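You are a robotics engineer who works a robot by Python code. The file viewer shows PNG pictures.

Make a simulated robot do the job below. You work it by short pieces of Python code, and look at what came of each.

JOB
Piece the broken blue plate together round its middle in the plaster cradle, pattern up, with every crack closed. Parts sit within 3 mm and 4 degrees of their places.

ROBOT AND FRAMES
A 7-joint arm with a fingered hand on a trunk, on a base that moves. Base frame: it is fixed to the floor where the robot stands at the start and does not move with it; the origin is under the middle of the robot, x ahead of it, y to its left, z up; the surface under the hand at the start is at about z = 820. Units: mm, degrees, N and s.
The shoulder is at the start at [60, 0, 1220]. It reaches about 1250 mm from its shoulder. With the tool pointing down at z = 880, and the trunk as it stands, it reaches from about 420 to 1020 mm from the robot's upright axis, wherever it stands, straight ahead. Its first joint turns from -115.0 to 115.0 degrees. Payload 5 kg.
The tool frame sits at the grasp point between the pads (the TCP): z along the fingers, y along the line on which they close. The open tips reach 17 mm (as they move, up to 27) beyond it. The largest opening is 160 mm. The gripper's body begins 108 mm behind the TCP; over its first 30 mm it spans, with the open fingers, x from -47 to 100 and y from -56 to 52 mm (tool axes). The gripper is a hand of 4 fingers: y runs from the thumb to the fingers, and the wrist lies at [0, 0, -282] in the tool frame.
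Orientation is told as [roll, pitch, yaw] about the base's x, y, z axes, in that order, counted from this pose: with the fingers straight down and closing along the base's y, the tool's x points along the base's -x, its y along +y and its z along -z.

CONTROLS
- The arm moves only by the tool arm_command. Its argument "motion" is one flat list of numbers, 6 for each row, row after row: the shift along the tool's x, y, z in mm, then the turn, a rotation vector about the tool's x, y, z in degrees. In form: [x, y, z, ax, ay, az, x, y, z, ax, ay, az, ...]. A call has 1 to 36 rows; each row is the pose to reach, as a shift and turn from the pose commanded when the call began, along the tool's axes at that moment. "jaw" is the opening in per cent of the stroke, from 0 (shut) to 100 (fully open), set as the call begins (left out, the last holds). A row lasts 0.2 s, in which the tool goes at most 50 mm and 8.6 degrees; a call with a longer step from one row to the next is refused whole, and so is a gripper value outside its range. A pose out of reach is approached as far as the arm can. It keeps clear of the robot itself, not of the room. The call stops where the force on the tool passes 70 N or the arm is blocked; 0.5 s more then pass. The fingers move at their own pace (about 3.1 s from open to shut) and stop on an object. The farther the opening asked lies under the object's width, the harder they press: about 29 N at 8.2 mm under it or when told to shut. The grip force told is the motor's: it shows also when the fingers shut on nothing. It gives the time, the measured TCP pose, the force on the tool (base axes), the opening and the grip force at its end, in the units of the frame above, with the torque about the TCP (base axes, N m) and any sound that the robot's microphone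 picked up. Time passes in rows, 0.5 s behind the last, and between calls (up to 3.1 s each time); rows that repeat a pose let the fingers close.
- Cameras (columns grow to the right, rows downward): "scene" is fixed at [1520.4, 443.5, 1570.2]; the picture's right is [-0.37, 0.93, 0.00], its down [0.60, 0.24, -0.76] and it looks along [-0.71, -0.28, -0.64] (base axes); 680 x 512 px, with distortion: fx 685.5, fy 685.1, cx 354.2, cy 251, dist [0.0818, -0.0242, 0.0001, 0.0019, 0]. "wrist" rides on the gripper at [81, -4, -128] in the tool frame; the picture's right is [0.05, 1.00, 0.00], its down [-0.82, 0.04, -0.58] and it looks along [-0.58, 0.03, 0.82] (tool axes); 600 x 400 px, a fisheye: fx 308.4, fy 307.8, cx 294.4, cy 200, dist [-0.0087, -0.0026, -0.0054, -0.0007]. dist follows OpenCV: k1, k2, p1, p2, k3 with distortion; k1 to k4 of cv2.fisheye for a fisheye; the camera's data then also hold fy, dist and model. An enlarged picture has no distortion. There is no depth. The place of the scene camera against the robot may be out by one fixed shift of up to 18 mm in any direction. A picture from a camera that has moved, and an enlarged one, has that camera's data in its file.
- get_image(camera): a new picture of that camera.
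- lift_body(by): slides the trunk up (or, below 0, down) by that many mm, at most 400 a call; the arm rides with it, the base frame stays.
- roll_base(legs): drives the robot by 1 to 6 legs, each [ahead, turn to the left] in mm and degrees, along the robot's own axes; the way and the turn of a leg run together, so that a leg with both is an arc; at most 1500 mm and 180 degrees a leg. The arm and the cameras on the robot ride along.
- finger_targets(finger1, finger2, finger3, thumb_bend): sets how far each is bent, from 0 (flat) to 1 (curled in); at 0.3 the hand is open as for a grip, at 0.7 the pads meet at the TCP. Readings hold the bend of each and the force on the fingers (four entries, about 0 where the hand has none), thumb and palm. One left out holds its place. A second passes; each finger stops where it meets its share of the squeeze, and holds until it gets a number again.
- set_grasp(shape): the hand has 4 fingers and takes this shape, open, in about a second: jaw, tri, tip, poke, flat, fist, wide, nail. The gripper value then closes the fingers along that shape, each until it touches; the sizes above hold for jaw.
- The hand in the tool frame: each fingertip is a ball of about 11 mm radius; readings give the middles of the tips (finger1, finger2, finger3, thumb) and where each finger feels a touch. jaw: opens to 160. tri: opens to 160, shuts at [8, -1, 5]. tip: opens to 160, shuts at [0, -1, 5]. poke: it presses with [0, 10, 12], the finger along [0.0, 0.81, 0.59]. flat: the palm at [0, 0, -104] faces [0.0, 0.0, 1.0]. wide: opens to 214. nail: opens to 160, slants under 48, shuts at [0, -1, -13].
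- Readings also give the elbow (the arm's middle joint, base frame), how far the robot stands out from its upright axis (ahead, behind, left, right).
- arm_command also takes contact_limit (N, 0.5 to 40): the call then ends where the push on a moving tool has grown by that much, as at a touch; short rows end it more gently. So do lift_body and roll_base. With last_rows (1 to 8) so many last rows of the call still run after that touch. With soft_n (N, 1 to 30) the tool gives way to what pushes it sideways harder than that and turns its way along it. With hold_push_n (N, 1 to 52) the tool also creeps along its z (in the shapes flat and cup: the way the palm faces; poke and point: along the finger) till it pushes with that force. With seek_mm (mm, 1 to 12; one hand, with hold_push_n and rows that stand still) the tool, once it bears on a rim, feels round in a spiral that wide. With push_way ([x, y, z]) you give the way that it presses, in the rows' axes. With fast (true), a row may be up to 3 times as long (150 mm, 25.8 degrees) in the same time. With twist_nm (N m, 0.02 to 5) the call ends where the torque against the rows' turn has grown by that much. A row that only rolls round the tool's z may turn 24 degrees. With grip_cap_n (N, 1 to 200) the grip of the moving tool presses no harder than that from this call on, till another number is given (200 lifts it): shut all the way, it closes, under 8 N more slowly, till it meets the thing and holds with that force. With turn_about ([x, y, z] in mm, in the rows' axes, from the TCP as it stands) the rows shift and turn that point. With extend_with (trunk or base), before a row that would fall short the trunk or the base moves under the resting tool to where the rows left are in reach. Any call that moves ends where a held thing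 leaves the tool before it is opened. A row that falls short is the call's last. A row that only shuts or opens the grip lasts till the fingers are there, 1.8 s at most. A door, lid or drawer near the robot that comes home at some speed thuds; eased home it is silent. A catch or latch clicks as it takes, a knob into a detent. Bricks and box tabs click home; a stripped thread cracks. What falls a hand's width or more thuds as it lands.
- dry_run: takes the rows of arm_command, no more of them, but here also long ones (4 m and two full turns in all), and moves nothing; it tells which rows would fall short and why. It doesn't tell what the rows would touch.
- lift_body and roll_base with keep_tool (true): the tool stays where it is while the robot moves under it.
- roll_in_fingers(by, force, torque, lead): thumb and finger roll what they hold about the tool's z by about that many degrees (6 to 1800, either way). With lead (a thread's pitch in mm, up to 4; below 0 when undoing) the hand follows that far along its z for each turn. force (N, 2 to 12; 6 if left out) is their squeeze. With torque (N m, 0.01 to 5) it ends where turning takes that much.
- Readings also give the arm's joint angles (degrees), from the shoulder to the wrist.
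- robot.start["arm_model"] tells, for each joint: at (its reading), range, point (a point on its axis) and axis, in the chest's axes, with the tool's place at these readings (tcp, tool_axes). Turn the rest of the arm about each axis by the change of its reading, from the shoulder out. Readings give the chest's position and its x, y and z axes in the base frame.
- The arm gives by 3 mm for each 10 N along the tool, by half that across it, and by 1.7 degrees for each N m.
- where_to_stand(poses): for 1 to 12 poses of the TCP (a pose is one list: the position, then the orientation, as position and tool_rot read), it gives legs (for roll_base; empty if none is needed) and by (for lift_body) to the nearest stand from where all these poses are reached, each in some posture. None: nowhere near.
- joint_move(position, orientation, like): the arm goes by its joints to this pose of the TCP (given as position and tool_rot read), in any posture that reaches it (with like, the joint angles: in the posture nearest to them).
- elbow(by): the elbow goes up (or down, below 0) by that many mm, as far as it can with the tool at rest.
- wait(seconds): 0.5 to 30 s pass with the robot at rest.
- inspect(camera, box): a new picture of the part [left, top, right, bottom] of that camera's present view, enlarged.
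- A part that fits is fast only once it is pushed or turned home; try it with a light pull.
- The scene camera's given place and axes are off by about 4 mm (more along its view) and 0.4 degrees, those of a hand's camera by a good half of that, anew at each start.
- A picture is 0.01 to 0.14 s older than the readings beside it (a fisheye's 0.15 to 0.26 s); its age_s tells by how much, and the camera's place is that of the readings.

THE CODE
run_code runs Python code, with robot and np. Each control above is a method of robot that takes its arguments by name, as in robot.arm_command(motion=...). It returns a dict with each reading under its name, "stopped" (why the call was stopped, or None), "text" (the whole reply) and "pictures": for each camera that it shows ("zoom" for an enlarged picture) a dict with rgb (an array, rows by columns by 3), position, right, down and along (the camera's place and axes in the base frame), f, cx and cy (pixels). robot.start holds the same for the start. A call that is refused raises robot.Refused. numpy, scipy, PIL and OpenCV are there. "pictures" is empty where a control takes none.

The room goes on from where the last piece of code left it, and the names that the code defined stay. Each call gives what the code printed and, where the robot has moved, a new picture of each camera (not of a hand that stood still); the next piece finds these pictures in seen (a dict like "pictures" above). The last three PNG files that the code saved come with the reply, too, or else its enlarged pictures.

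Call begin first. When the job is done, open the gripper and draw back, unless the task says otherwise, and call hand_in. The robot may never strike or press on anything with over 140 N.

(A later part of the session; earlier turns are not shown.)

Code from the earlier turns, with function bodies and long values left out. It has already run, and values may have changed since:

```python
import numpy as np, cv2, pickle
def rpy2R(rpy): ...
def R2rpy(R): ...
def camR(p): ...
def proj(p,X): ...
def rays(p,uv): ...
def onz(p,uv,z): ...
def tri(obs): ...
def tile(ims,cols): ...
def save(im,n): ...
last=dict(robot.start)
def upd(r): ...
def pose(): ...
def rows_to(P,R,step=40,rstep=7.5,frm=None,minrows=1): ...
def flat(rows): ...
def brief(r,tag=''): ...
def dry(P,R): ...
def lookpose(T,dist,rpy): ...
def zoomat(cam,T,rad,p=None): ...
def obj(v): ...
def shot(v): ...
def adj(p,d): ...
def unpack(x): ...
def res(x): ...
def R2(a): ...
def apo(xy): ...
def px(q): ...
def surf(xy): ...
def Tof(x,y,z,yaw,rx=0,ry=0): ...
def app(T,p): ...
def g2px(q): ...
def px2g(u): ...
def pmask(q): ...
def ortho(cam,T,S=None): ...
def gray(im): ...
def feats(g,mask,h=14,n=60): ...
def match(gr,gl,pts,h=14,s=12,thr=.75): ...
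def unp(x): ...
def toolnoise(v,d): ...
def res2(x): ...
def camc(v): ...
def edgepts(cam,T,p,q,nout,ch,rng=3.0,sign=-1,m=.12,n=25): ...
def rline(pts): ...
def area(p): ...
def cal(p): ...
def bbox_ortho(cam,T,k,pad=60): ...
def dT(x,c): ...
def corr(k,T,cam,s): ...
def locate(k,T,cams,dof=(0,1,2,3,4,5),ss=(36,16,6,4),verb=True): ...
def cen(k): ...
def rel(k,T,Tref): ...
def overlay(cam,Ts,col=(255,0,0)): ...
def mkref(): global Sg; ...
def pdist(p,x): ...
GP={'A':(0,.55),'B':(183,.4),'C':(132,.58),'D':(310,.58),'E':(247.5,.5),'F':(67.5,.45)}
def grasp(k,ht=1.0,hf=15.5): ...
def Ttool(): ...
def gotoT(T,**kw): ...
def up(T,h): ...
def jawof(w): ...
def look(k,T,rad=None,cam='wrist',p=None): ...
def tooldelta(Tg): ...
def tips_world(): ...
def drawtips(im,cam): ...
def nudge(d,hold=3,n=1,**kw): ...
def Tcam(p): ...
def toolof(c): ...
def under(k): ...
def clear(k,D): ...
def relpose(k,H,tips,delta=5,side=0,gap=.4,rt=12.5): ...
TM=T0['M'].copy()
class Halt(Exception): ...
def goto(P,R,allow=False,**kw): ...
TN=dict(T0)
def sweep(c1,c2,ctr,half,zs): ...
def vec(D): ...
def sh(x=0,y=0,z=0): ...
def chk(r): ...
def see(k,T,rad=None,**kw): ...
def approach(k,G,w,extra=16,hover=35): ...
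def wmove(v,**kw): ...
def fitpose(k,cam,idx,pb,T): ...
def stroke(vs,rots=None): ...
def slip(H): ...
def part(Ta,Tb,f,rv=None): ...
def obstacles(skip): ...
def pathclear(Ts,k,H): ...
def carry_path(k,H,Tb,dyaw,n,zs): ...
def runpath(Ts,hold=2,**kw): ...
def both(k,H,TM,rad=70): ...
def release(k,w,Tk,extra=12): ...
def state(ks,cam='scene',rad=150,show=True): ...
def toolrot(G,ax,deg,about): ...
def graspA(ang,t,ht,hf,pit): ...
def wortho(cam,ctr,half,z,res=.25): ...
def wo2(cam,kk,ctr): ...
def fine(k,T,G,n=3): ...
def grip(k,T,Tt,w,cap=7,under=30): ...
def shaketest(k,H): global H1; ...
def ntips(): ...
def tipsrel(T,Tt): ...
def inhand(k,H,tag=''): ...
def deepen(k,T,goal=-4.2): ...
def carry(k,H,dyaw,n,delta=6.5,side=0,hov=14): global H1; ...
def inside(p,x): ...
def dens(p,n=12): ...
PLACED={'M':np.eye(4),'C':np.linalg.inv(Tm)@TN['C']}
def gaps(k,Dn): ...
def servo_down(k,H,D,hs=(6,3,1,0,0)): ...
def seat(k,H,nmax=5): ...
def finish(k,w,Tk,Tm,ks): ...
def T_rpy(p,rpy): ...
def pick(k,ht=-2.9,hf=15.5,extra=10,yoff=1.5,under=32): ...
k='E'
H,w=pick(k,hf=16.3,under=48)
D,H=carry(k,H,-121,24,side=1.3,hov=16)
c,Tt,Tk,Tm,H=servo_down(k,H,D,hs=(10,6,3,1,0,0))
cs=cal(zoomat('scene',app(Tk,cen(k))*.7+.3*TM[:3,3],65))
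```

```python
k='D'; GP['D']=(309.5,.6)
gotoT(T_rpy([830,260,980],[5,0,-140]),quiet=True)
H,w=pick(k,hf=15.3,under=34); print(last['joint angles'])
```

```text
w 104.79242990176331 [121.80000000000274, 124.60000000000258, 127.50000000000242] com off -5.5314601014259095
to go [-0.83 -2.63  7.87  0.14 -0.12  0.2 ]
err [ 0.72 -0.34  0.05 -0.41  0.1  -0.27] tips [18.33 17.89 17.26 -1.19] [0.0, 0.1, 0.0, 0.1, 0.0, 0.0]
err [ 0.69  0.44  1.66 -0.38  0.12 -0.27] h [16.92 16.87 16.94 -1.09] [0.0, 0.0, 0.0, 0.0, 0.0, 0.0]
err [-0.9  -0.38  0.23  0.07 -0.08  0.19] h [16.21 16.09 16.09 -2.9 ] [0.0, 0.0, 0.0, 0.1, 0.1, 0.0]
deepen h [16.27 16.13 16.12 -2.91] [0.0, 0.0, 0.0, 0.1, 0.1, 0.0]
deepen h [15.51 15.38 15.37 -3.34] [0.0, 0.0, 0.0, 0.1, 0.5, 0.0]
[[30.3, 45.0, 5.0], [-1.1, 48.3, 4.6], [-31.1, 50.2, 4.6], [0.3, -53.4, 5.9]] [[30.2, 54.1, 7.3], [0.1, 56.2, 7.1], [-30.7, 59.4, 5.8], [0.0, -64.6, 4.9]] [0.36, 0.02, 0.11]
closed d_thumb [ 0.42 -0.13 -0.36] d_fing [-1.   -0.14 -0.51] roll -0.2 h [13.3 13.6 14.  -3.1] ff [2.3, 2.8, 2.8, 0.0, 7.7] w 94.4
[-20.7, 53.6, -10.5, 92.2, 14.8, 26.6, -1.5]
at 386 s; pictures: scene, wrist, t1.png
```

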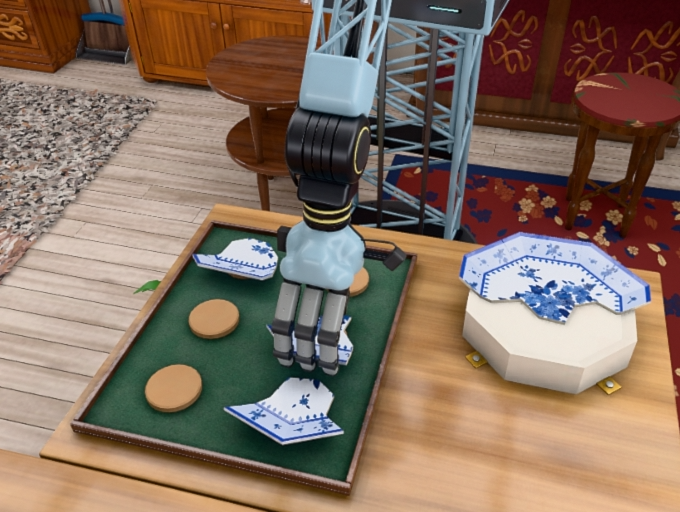

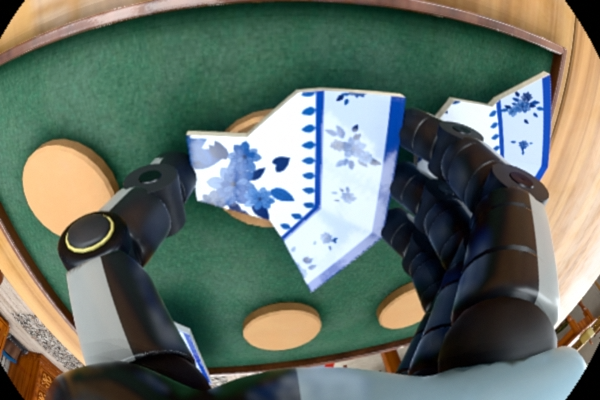

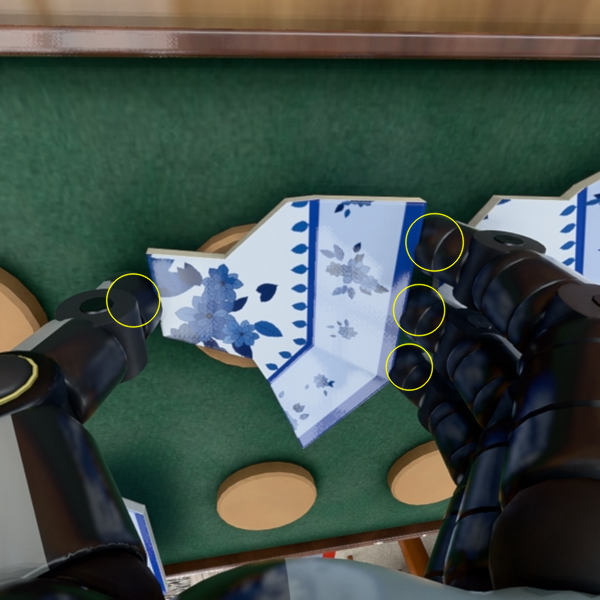

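```python
c,H=shaketest(k,H)
D,H=carry(k,H,-47,17,side=1.3,hov=18); print(gaps(k,D))
c,Tt,Tk,Tm,H=servo_down(k,H,D,hs=(11,6,3,1,0,0))
cs=cal(zoomat('scene',app(Tk,cen(k))*.7+.3*TM[:3,3],65))
save(tile([overlay(c,{k:Tk,'M':Tm}),cs['rgb']],2),'t1.png')
```

```text
lifted d_thumb [ 0.02 -0.21  0.3 ] d_fing [ 0.01 -0.21  0.02] roll 0.07 h [13.3 13.6 13.8 -2.7] ff [2.3, 2.8, 2.7, 0.1, 7.9] w 93.7
shaken d_thumb [ 0.01 -0.07  0.05] d_fing [-0.02 -0.07  0.04] roll -0.02 h [13.4 13.6 13.8 -2.7] ff [2.3, 2.7, 2.8, 0.0, 7.7] w 93.7
release [ 6.23  1.24  6.12 -1.89  8.18  0.  ]
[828.17 380.61 888.63] [   0.31    0.26 -132.92]
up d_thumb [ 0.    0.02 -0.02] d_fing [-0.    0.02 -0.04] roll 0.01 h [13.3 13.6 13.8 -2.7] ff [2.3, 2.8, 2.6, 0.1, 7.7] w 93.7
[22. 23. 24. 26. 27. 29. 30. 31. 38. 17. 10. 15. 14. 15. 15. 15. 16.]
[896, 896, 897, 898, 898, 899, 900, 901, 901, 902, 904, 904, 905, 905, 906, 906, 907]
every row is in reach
[-47.5, 53.8, -25.6, 88.0, 29.0, 44.4, 52.7]
carried d_thumb [ 0.09 -0.    0.11] d_fing [-0.11 -0.   -0.02] roll 0.06 h [13.3 13.6 13.9 -2.6] ff [2.3, 2.8, 2.7, 0.1, 7.8] w 93.7
{'M': 7.5, 'E': 1.9}
11 err [-0.41 -0.87 11.11  0.23  0.09 -0.08] crest 10.9 thumb z 24.9 {'M': 8.5, 'E': 1.6} F [-0.06, -0.07, -1.1] [2.2, 2.8, 2.7, 0.0, 7.7]
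6 err [-1.16  0.14  6.46 -0.12  0.18 -0.11] crest 6.9 thumb z 20.6 {'M': 7.4, 'E': 2.2} F [0.22, 0.33, -0.8] [2.4, 2.9, 2.7, 0.0, 7.7]
3 err [-0.32 -1.98  3.68 -0.3  -0.2  -0.17] crest 4.3 thumb z 17.3 {'M': 7.2, 'E': 0.1} F [0.15, 0.18, -0.95] [2.2, 2.7, 2.7, 0.0, 7.7]
1 err [ 0.35  0.58  0.94  0.3  -0.03 -0.03] crest 0.9 thumb z 14.6 {'M': 8.1, 'E': 2.6} F [-0.04, 0.22, -1.22] [2.3, 2.7, 2.7, 0.0, 7.8]
0 err [-0.74  0.86 -0.74 -0.1  -0.07 -0.13] crest -0.1 thumb z 13.1 {'M': 6.9, 'E': 2.6} F [-0.17, 0.06, -0.92] [2.3, 2.7, 2.7, 0.0, 7.9]
0 err [-0.25 -0.19  0.52  0.18  0.07 -0.09] crest 0.8 thumb z 14.5 {'M': 7.3, 'E': 1.7} F [-0.07, -0.05, -1.31] [2.3, 2.7, 2.8, 0.0, 7.8]
at 401 s; pictures: scene, wrist, t1.png
```

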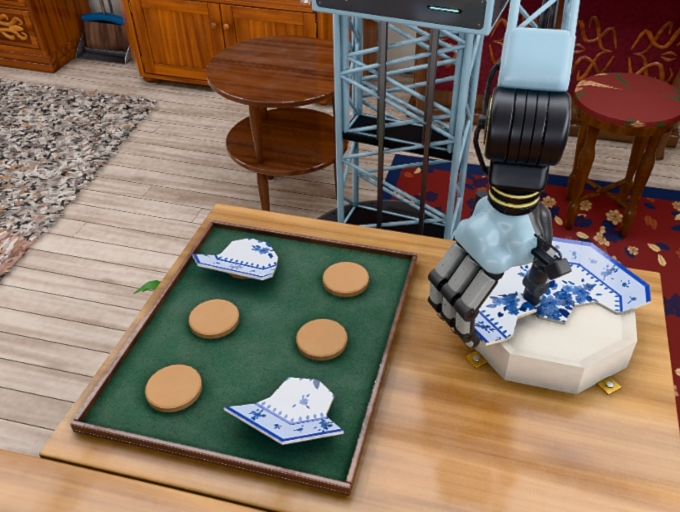

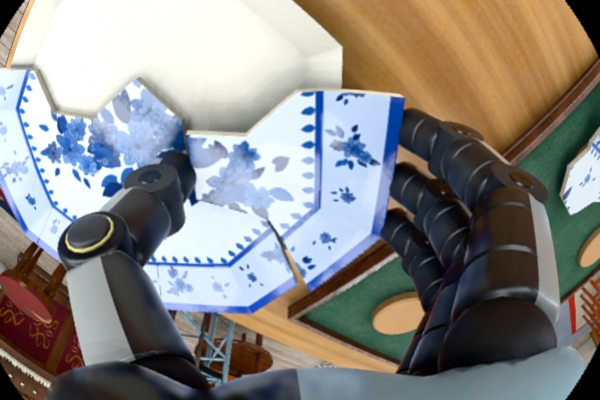

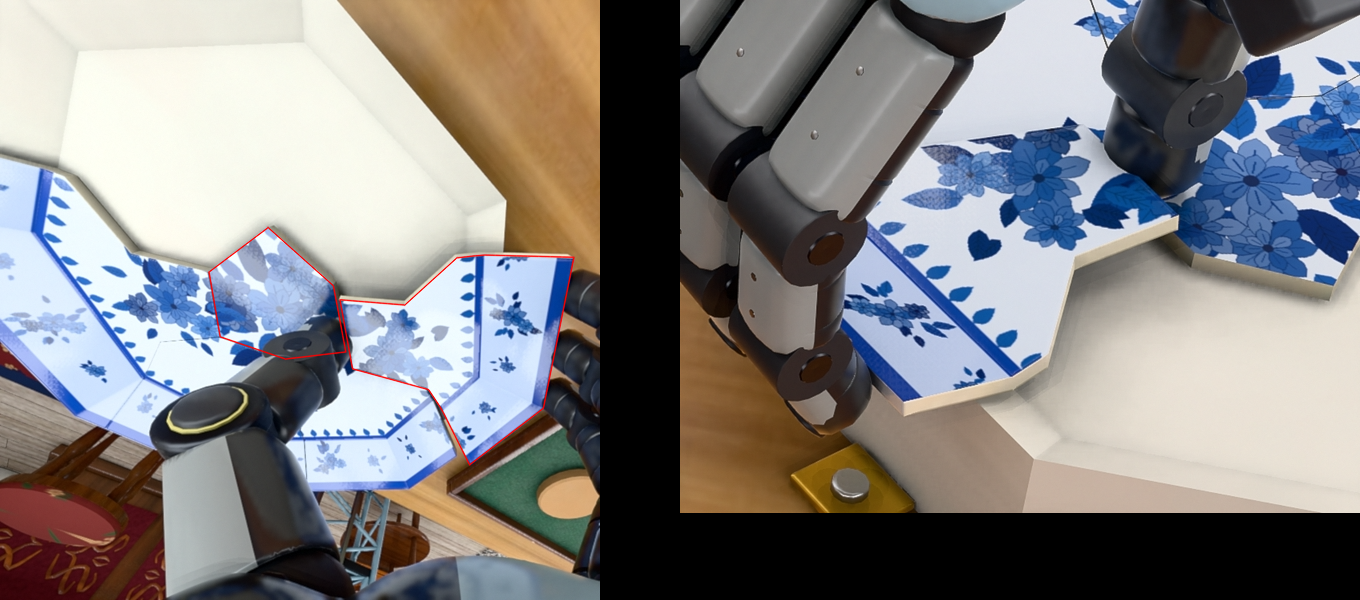

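```python
c,Tt,Tk,Tm=seat(k,H)
g=gaps(k,np.linalg.inv(Tm)@Tk)
if g['E']>1.0: finish(k,w,Tk,Tm,'DE')
else: print('hold',g)
```

```text
seat [ 5.9   1.37  6.06 -1.71  8.22 -0.07] crest 0.2 thumb z 13.8 {'M': 7.2, 'E': 2.0} F [0.04, 0.15, -1.11] [2.3, 2.8, 2.9, 0.0, 7.8]
seat [ 6.17  1.24  5.79 -2.09  8.37  0.12] crest -0.1 thumb z 13.8 {'M': 7.4, 'E': 1.9} F [-0.17, 0.08, -0.9] [2.2, 2.8, 2.7, 0.0, 7.9]
seat [ 5.43  1.13  5.27 -2.81  8.95 -0.  ] crest -0.4 thumb z 14.0 {'M': 6.8, 'E': 1.7} F [-0.45, 0.53, -0.1] [2.2, 2.7, 2.7, 0.0, 8.1]
open pos [827.8, 381.1, 888.7] rot [-0.8, 0.1, -132.6] F [0.3, 0.2, 0.3] w 116.9 gf 0.0 ff [0.0, 0.0, 0.1, 0.0, 0.0, 0.1]  
[]
D [ 0.2   0.63 -0.11 -0.27  0.04  0.3 ] {'M': 1.1, 'E': 0.1}
E [ 0.58  0.15 -0.45 -0.26 -0.29  0.06] {'M': 1.1, 'B': -1.3, 'D': 0.2}
at 411 s; pictures: scene, wrist, t1.png
```

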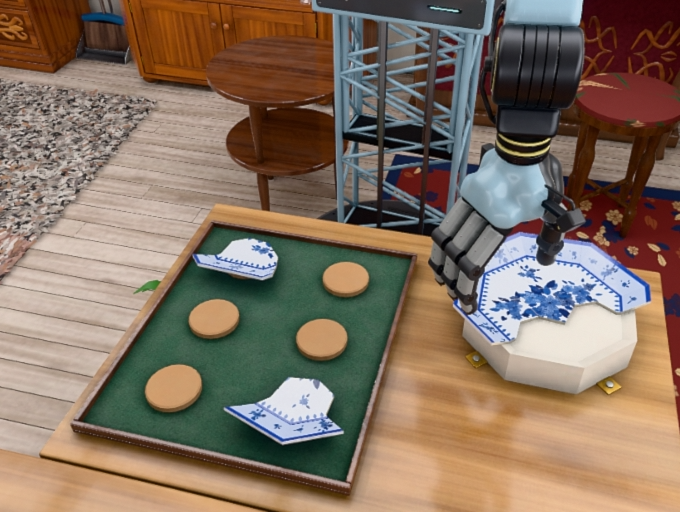

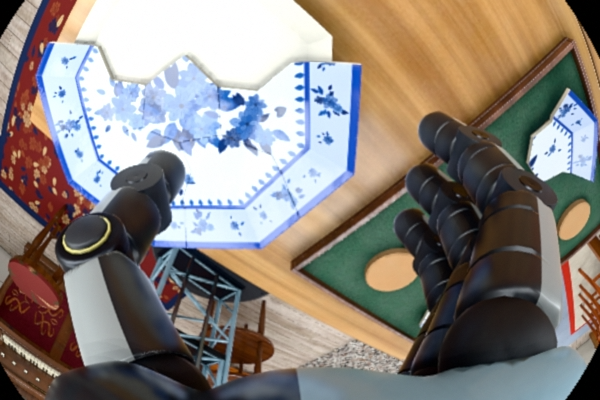

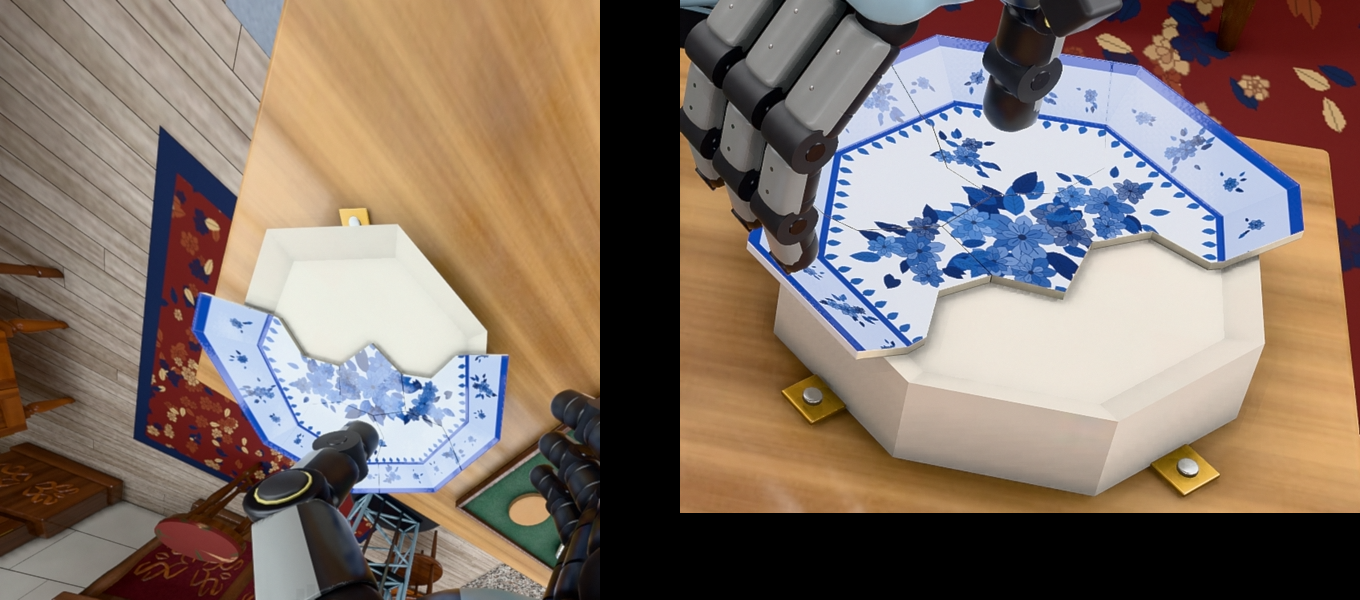

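```python
k='F'; GP['F']=(67.8,.45)
gotoT(T_rpy([950,260,980],[5,0,-100]),quiet=True)
H,w=pick(k,hf=16.3,under=48); print(last['joint angles'])
```

```text
w 110.97258980993345 [123.00000000000267, 133.60000000000207, 121.50000000000276] com off -1.3372731355843361
to go [ 1.38 -1.47  6.06  0.1   0.2  -0.05]
err [ 1.41 -0.33  0.02 -0.02 -0.28 -0.14] tips [17.7  18.1  17.69 -2.31] [0.0, 0.1, 0.0, 0.0, 0.0, 0.1]
err [ 0.87  0.32  1.64 -0.01 -0.29 -0.12] h [18.56 18.52 18.21 -1.47] [0.1, 0.0, 0.1, 0.0, 0.0, 0.0]
err [-1.21  0.64  0.57  0.18  0.04  0.49] h [17.47 17.66 17.56 -2.81] [0.0, 0.0, 0.0, 0.0, 0.0, 0.1]
err [ 0.32 -1.24 -0.46  0.07  0.17 -0.04] h [16.61 16.82 16.74 -3.39] [0.1, 0.0, 0.0, 0.0, 0.5, 0.1]
deepen h [16.54 16.75 16.68 -3.33] [0.1, 0.0, 0.0, 0.0, 0.5, 0.1]
[[26.8, 43.1, 5.2], [2.0, 54.3, 4.6], [-26.2, 40.7, 5.3], [1.6, -57.4, 4.7]] [[30.1, 51.4, 6.7], [0.5, 62.2, 6.1], [-29.0, 49.1, 5.5], [0.0, -66.9, 3.7]] [-0.06, -0.1, -0.06]
closed d_thumb [-0.42  0.52 -0.4 ] d_fing [ 0.4   0.51 -0.13] roll 0.25 h [13.6 15.5 13.6 -3.2] ff [3.7, 2.4, 2.8, 0.1, 8.9] w 92.1
[-18.1, 65.0, -12.0, 65.8, 15.5, 41.6, -7.7]
at 426 s; pictures: scene, wrist, t1.png
```

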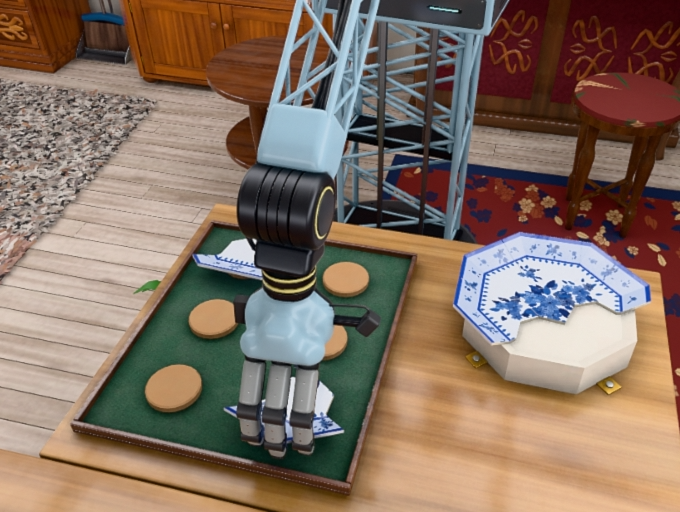

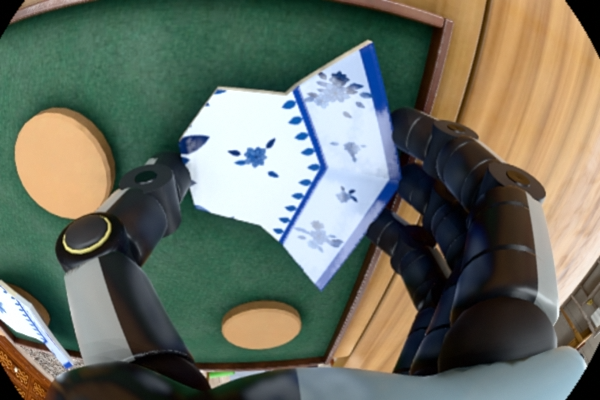

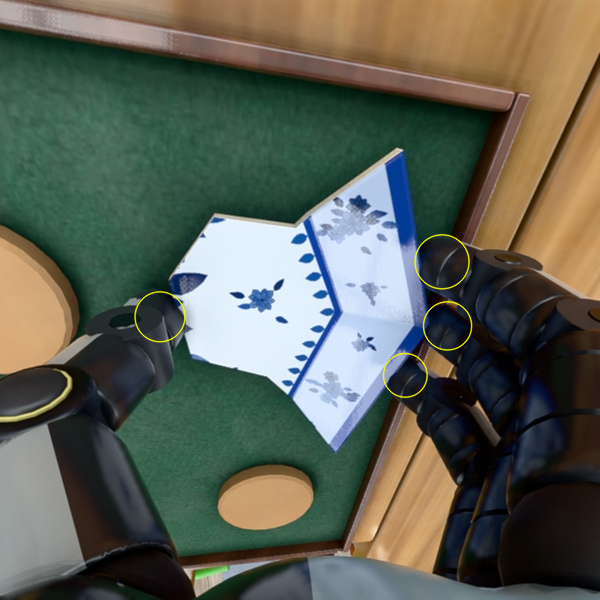

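```python
c,H=shaketest(k,H)
D,H=carry(k,H,63,22,side=-1.2,hov=18); print(gaps(k,D))
c,Tt,Tk,Tm,H=servo_down(k,H,D,hs=(11,6,3,1,0,0))
cs=cal(zoomat('scene',app(Tk,cen(k))*.7+.3*TM[:3,3],65))
save(tile([overlay(c,{k:Tk,'M':Tm}),cs['rgb']],2),'t1.png')
```

```text
lifted d_thumb [ 0.03 -0.   -0.05] d_fing [ 0.02 -0.    0.03] roll -0.03 h [13.6 15.5 13.6 -3.3] ff [3.7, 2.5, 2.8, 0.0, 8.9] w 92.1
shaken d_thumb [-0.03 -0.01  0.1 ] d_fing [-0.02 -0.01 -0.04] roll 0.03 h [13.6 15.5 13.6 -3.2] ff [3.7, 2.4, 2.8, 0.0, 8.8] w 92.1
release [ 6.27 -1.26  7.18 -2.12  8.02  0.  ]
[797.58 539.18 889.32] [  0.89  -0.41 -16.21]
up d_thumb [-0.    0.01 -0.03] d_fing [ 0.09  0.01 -0.53] roll -0.1 h [13.1 14.9 13.  -3.1] ff [4.3, 2.5, 2.5, 0.0, 9.3] w 92.0
[26. 26. 27. 28. 29. 30. 31. 33. 37. 47. 10. 12. 10. 11. 13. 20. 18. 16. 15. 17. 17. 14.]
[899, 899, 899, 900, 900, 901, 901, 902, 906, 909, 913, 916, 919, 917, 914, 911, 909, 906, 907, 907, 907, 907]
every row is in reach
[-41.1, 56.7, -0.1, 74.8, -0.1, 47.8, -32.8]
carried d_thumb [-0.02  0.06  0.28] d_fing [ 0.08  0.06 -0.52] roll -0.1 h [13.1 14.8 12.9 -2.8] ff [4.4, 2.5, 2.5, 0.0, 9.1] w 91.9
{'M': 5.6, 'C': 2.6}
11 err [-0.76  1.11 12.   -0.18 -0.23  0.19] crest 12.1 thumb z 25.7 {'M': 6.9, 'C': 1.4} F [0.15, 0.15, -1.12] [4.3, 2.5, 2.6, 0.0, 9.2]
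6 err [-1.52 -1.11  6.21  0.2   0.19  0.2 ] crest 6.9 thumb z 20.6 {'M': 4.7, 'C': 3.6} F [-0.09, 0.21, -1.51] [4.4, 2.4, 2.6, 0.0, 9.1]
3 err [-0.75  0.43  3.62  0.21  0.31 -0.28] crest 4.0 thumb z 18.0 {'M': 5.6, 'C': 1.8} F [-0.21, 0.03, -1.36] [4.3, 2.6, 2.6, 0.1, 9.0]
1 err [ 0.09 -0.64  1.09 -0.17 -0.07  0.18] crest 1.4 thumb z 15.1 {'M': 5.6, 'C': 3.4} F [0.03, -0.11, -0.69] [4.5, 2.5, 2.7, 0.0, 9.2]
0 err [ 0.03  0.09 -0.64  0.29 -0.34 -0.29] crest -0.1 thumb z 12.9 {'M': 5.5, 'C': 2.3} F [0.1, -0.27, -1.4] [4.4, 2.4, 2.6, 0.0, 9.1]
0 err [ 0.54  0.62  0.87 -0.18 -0.05  0.13] crest 0.9 thumb z 14.8 {'M': 6.4, 'C': 2.2} F [0.24, -0.08, -0.93] [4.3, 2.5, 2.6, 0.0, 9.2]
at 442 s; pictures: scene, wrist, t1.png
```

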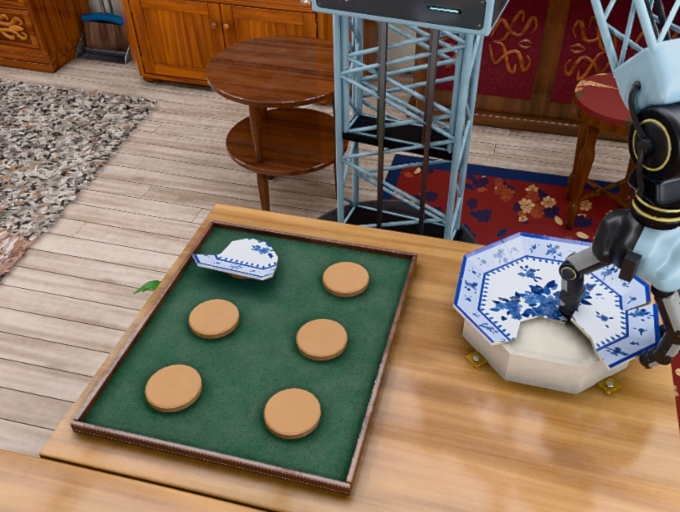

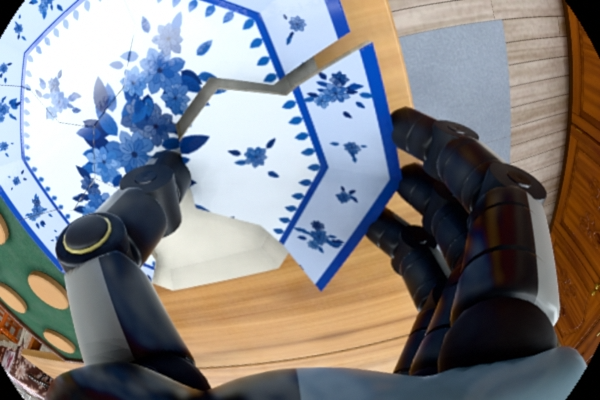

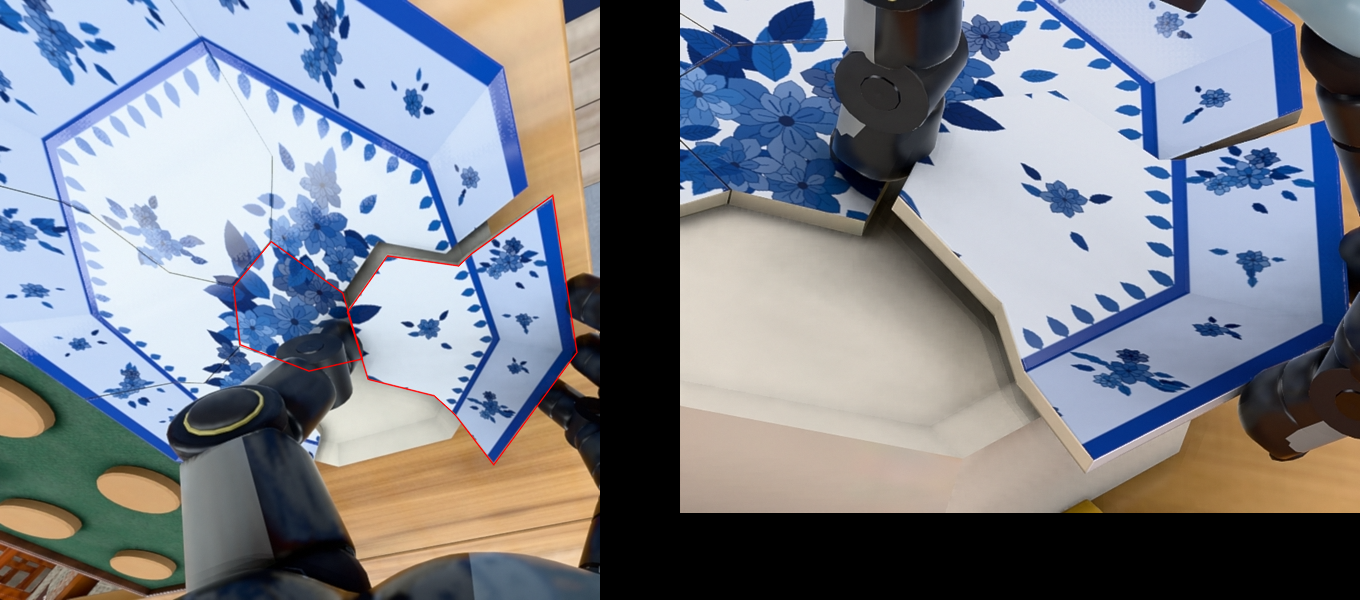

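```python
c,Tt,Tk,Tm=seat(k,H)
g=gaps(k,np.linalg.inv(Tm)@Tk)
if g['C']>1.0 and g['M']>5: finish(k,w,Tk,Tm,'FC')
else: print('hold',g)
```

```text
seat [ 7.3  -0.54  7.38 -2.24  7.93  0.16] crest 0.3 thumb z 14.2 {'M': 6.8, 'C': 2.2} F [-0.09, -0.17, -1.24] [4.4, 2.5, 2.6, 0.1, 9.1]
seat [ 7.05 -0.57  7.21 -2.37  8.39  0.16] crest -0.1 thumb z 14.6 {'M': 6.6, 'C': 2.2} F [-0.11, -0.19, 0.03] [4.4, 2.5, 2.6, 0.0, 9.4]
open pos [798.0, 540.3, 889.1] rot [-0.3, -0.3, -16.0] F [-0.1, -0.6, -0.1] w 123.4 gf 0.0 ff [0.1, 0.1, 0.0, 0.0, 0.0, 0.1]  
[]
F [ 0.59 -0.7   0.12  0.02 -0.03  0.22] {'M': 0.1, 'C': 0.2}
C [-0.38  0.07 -0.04  0.03  0.18  0.56] {'M': 0.2, 'B': -0.4, 'F': -0.2}
at 450 s; pictures: scene, wrist, t1.png
```

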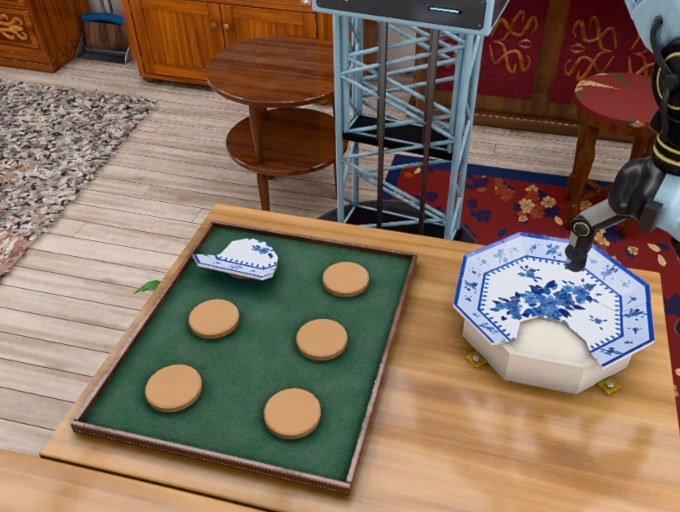

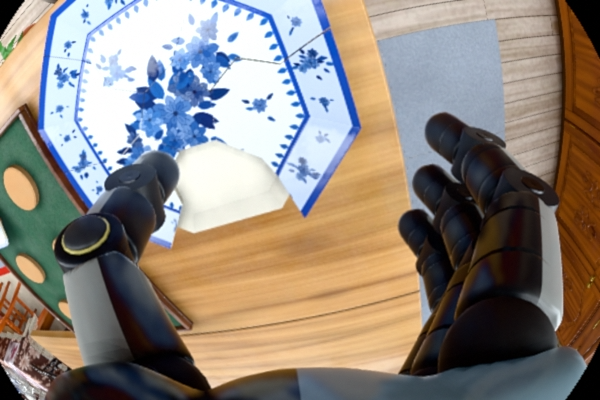

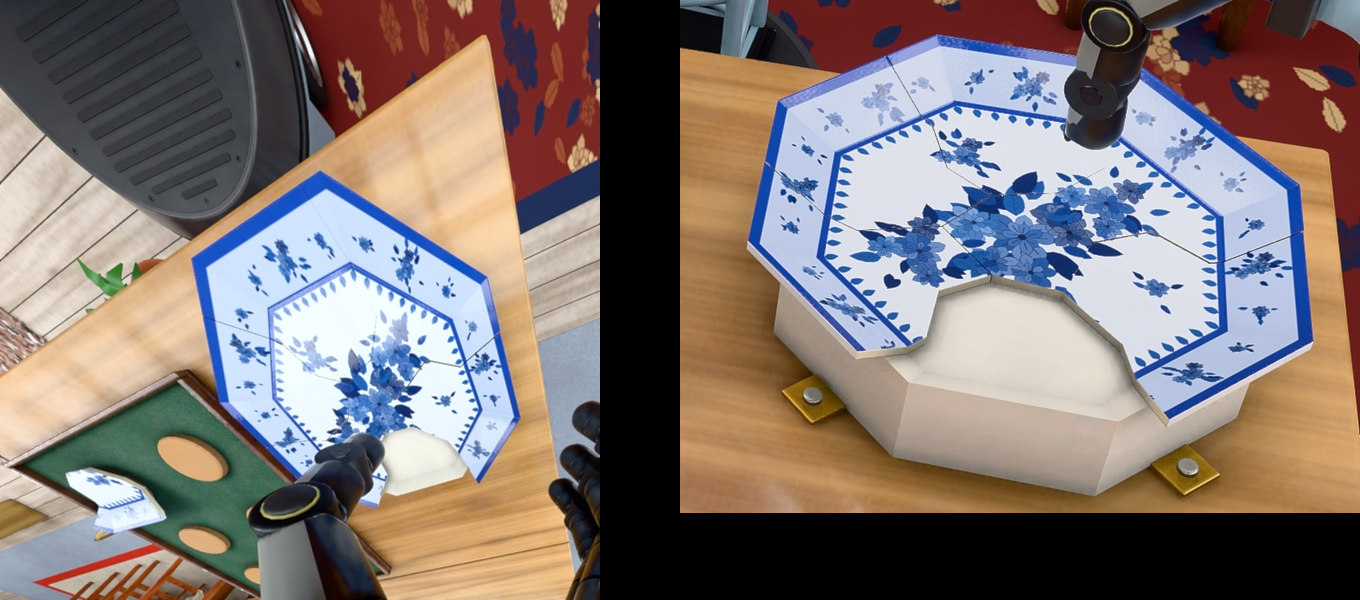

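```python
gotoT(T_rpy([850,440,990],[0,10,-80]),quiet=True,hold=3)
c=cal(zoomat('wrist',TM[:3,3]+[45,0,0],95)); Tm=locate('M',TM,[c],dof=(0,1,2,5))
for kk in 'DF':
    T=locate(kk,Tm@PLACED[kk],[c]); PLACED[kk]=np.linalg.inv(Tm)@T; TN[kk]=TM@PLACED[kk]; print(kk,rel(kk,T,Tm))
for dl in (0,6,8,10,12):
    a=np.radians(5); print(dl,gaps('A',sh(dl*np.cos(a),dl*np.sin(a),0)))
k='A'; GP['A']=(-1,.53)
H,w=pick(k,hf=15.3,under=32); print(last['joint angles'])
```

```text
loc M n [96] med px 0.05
  loc D n [137] med px 0.04
D [ 0.01  0.67 -0.2  -0.16 -0.03  0.25]
  loc F n [137] med px 0.06
F [ 0.39 -0.72 -0.25 -0.13  0.28  0.21]
0 {'M': -0.1, 'D': -1.3, 'F': -1.0}
6 {'M': 5.8, 'D': 1.1, 'F': 0.2}
8 {'M': 7.8, 'D': 1.5, 'F': 0.6}
10 {'M': 9.8, 'D': 1.9, 'F': 1.0}
12 {'M': 11.7, 'D': 2.3, 'F': 1.4}
w 99.8446203918469 [121.40000000000276, 122.00000000000273, 122.5000000000027] com off -1.643700406772417
to go [-1.12 -0.32  7.84  0.   -0.25 -0.22]
err [ 1.01 -0.57  1.07  0.02 -0.27  0.29] tips [18.52 19.41 18.64 -0.77] [0.0, 0.0, 0.1, 0.0, 0.0, 0.0]
err [ 0.22 -0.12 -0.71 -0.3   0.44 -0.11] tips [15.98 17.2  16.77 -2.23] [0.0, 0.0, 0.0, 0.0, 0.1, 0.0]
err [-0.   -0.91  0.21  0.24 -0.28  0.3 ] tips [18.   18.88 18.1  -1.82] [0.1, 0.1, 0.1, 0.0, 0.0, 0.0]
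err [-0.39 -0.08  1.67  0.23 -0.35  0.29] h [17.94 17.75 17.5  -1.62] [0.0, 0.0, 0.1, 0.0, 0.0, 0.0]
err [-0.13  0.3  -0.21 -0.25  0.36 -0.1 ] h [15.16 15.31 15.4  -3.01] [0.0, 0.0, 0.0, 0.0, 1.0, 0.0]
deepen h [15.19 15.34 15.43 -3.02] [0.0, 0.0, 0.0, 0.0, 1.0, 0.0]
[[29.9, 47.3, 4.6], [-0.1, 47.1, 4.6], [-29.6, 47.5, 5.0], [-0.6, -51.8, 5.4]] [[29.8, 55.1, 6.0], [0.0, 56.2, 6.7], [-30.1, 57.0, 5.7], [-0.4, -61.7, 3.7]] [-0.06, -0.01, 0.51]
closed d_thumb [ 0.01 -0.96 -0.25] d_fing [-0.31 -0.96 -0.43] roll 0.0 h [13.6 14.  14.3 -2.5] ff [1.9, 2.2, 2.8, 0.0, 7.2] w 92.9
[-3.9, 44.8, -6.2, 114.1, 20.2, 12.8, -21.9]
at 469 s; pictures: scene, wrist, t1.png
```

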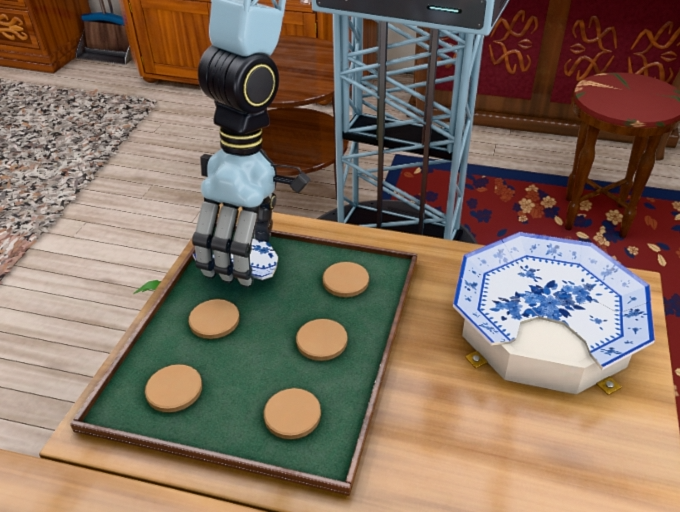

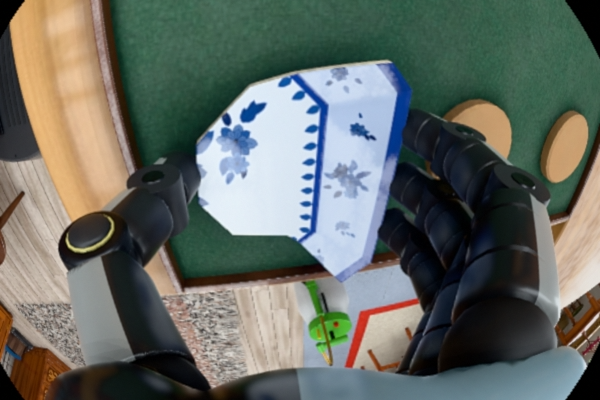

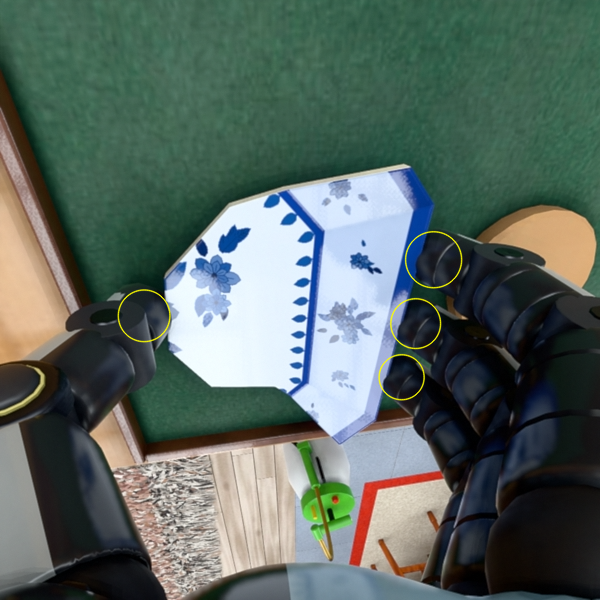

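```python
c,H=shaketest(k,H)
D,H=carry(k,H,3,26,delta=11,side=-.4,hov=20); print(gaps(k,D))
c,Tt,Tk,Tm,H=servo_down(k,H,D,hs=(13,9,7))
cs=cal(zoomat('scene',app(Tk,cen(k))*.7+.3*TM[:3,3],85))
save(tile([overlay(c,{k:Tk,'M':Tm}),cs['rgb']],2),'t1.png')
```

```text
lifted d_thumb [-0.04 -0.07  0.43] d_fing [-0.02 -0.07  0.05] roll 0.01 h [13.7 14.  14.4 -2.1] ff [2.1, 2.1, 2.7, 0.0, 6.8] w 92.9
shaken d_thumb [-0.   -0.02  0.06] d_fing [-0.02 -0.02  0.04] roll -0.02 h [13.7 14.1 14.4 -2. ] ff [2.0, 2.2, 2.7, 0.0, 6.8] w 92.9
release [10.87 -0.39  7.36  0.75  7.16  0.  ]
[860.61 464.73 890.01] [  1.61  -0.37 -84.4 ]
up d_thumb [-0.01  0.    0.07] d_fing [0.01 0.   0.01] roll -0.01 h [13.7 14.1 14.4 -1.9] ff [2.0, 2.1, 2.7, 0.0, 6.7] w 92.8
[25. 25. 26. 27. 28. 29. 30. 31. 31. 32. 33. 34. 35. 39. 43. 10. 10. 10. 11. 10. 10. 10. 10. 11. 13. 13.]
[897, 898, 898, 899, 899, 900, 900, 901, 901, 902, 902, 903, 904, 907, 911, 914, 915, 918, 916, 915, 915, 915, 915, 912, 910, 910]
every row is in reach
[-45.2, 58.1, -18.4, 74.4, 19.4, 49.0, 17.1]
carried d_thumb [-0.07  0.    0.25] d_fing [-0.06  0.   -0.01] roll 0.02 h [13.7 14.  14.1 -1.7] ff [2.0, 2.2, 2.7, 0.0, 6.7] w 92.8
{'M': 10.8, 'D': 1.6, 'F': 1.7}
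13 err [-1.82  1.52 12.36  0.13  0.15 -0.03] crest 12.9 thumb z 26.6 {'M': 10.3, 'D': 2.9, 'F': 0.3} F [0.2, 0.03, -1.33] [1.9, 2.1, 2.8, 0.1, 6.6]
9 err [-1.79 -0.26  8.7  -0.35  0.19 -0.11] crest 9.3 thumb z 22.9 {'M': 10.2, 'D': 1.2, 'F': 1.9} F [-0.26, -0.08, -1.51] [2.0, 2.1, 2.7, 0.0, 6.7]
7 err [ 0.14 -0.55  7.42  0.09  0.15 -0.04] crest 7.3 thumb z 21.5 {'M': 12.0, 'D': 1.2, 'F': 2.5} F [0.06, -0.01, -1.18] [1.9, 2.0, 2.7, 0.0, 6.5]
at 483 s; pictures: scene, wrist, t1.png
```

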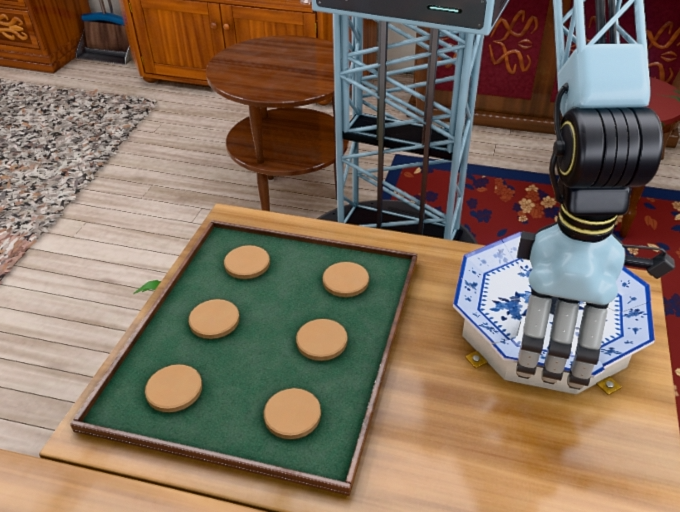

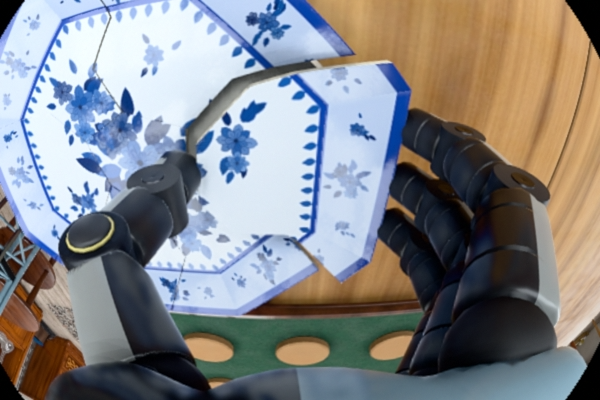

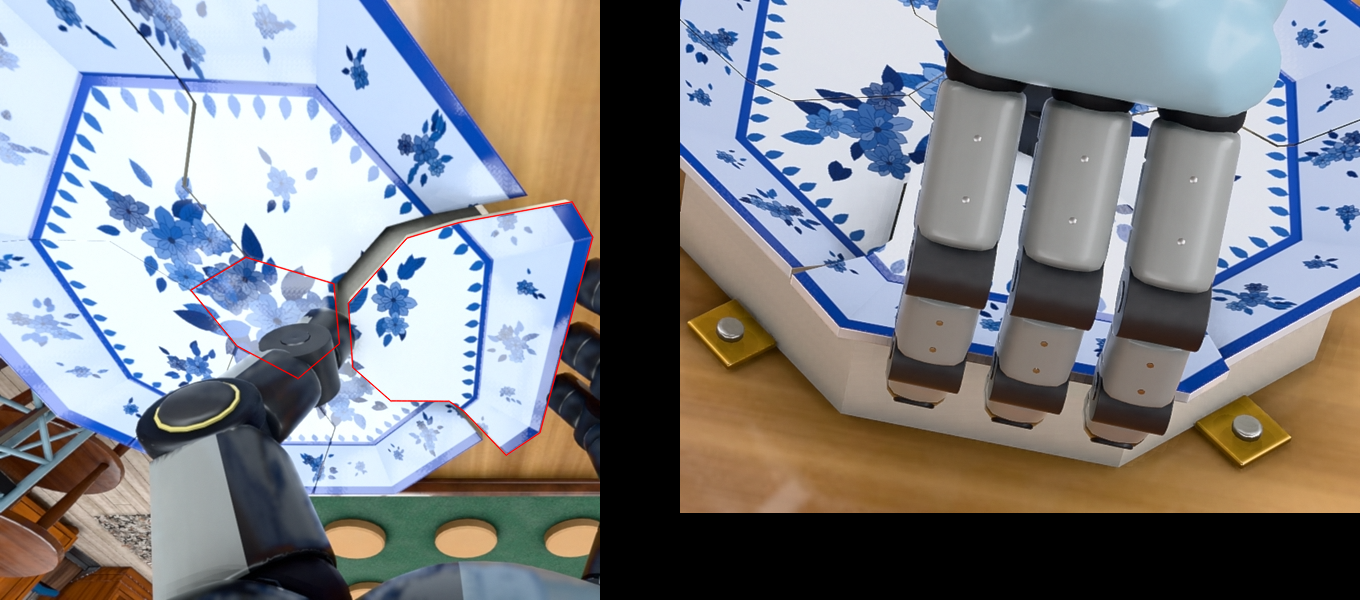

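```python
c,Tt,Tk,Tm,H=servo_down(k,H,D,hs=(4.5,2.5,1,0,0))
c,Tt,Tk,Tm=seat(k,H,nmax=3)
g=gaps(k,np.linalg.inv(Tm)@Tk)
if min(g['D'],g['F'])>.8: finish(k,w,Tk,Tm,'ADF')
else: print('hold',g); save(overlay(c,{k:Tk,'M':Tm}),'t1.png')
```

```text
4.5 err [-0.22  0.58  4.38  0.2  -0.17 -0.03] crest 4.6 thumb z 18.2 {'M': 11.0, 'D': 2.2, 'F': 1.2} F [-0.18, -0.29, -1.42] [1.9, 2.2, 2.7, 0.0, 6.5]
2.5 err [-0.5  -0.47  2.17 -0.28 -0.25 -0.12] crest 2.6 thumb z 15.8 {'M': 10.7, 'D': 1.1, 'F': 2.1} F [0.13, -0.16, -1.46] [2.0, 2.1, 2.8, 0.1, 6.5]
1 err [ 0.56 -0.07  1.66  0.13  0.3  -0.07] crest 1.5 thumb z 15.9 {'M': 11.6, 'D': 1.7, 'F': 1.9} F [0.03, 0.14, -1.58] [2.0, 2.1, 2.7, 0.0, 6.5]
0 err [-0.15  0.09  0.7   0.11 -0.24  0.43] crest 0.9 thumb z 14.4 {'M': 10.6, 'D': 1.5, 'F': 1.5} F [-0.09, -0.08, -1.4] [1.9, 2.2, 2.8, 0.0, 6.6]
0 err [-0.27 -0.01 -0.31 -0.48  0.22 -0.11] crest -0.0 thumb z 13.9 {'M': 10.5, 'D': 1.6, 'F': 1.6} F [0.16, -0.16, -1.22] [1.9, 2.2, 2.7, 0.0, 6.5]
seat [ 9.93 -0.17  6.59  0.39  7.31 -0.07] crest -0.2 thumb z 13.4 {'M': 9.9, 'D': 1.7, 'F': 1.3} F [0.11, -0.13, -1.25] [2.1, 2.0, 2.7, 0.1, 6.6]
open pos [860.6, 466.1, 890.3] rot [1.0, -0.7, -84.4] F [0.1, -0.3, -0.1] w 108.2 gf 0.0 ff [0.0, 0.0, 0.1, 0.0, 0.0, 0.0]  
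[]
A [ 1.57 -0.09  0.03 -0.09 -0.35  0.25] {'M': 1.4, 'D': -0.0, 'F': -0.7}
D [ 0.27  1.05  0.24 -0.2   0.06  0.3 ] {'M': 1.2, 'E': 0.5, 'A': -0.3}
F [ 0.55 -0.83  0.23  0.04  0.17  0.28] {'M': 0.0, 'C': -0.2, 'A': -0.7}
at 495 s; pictures: scene, wrist, t1.png
```

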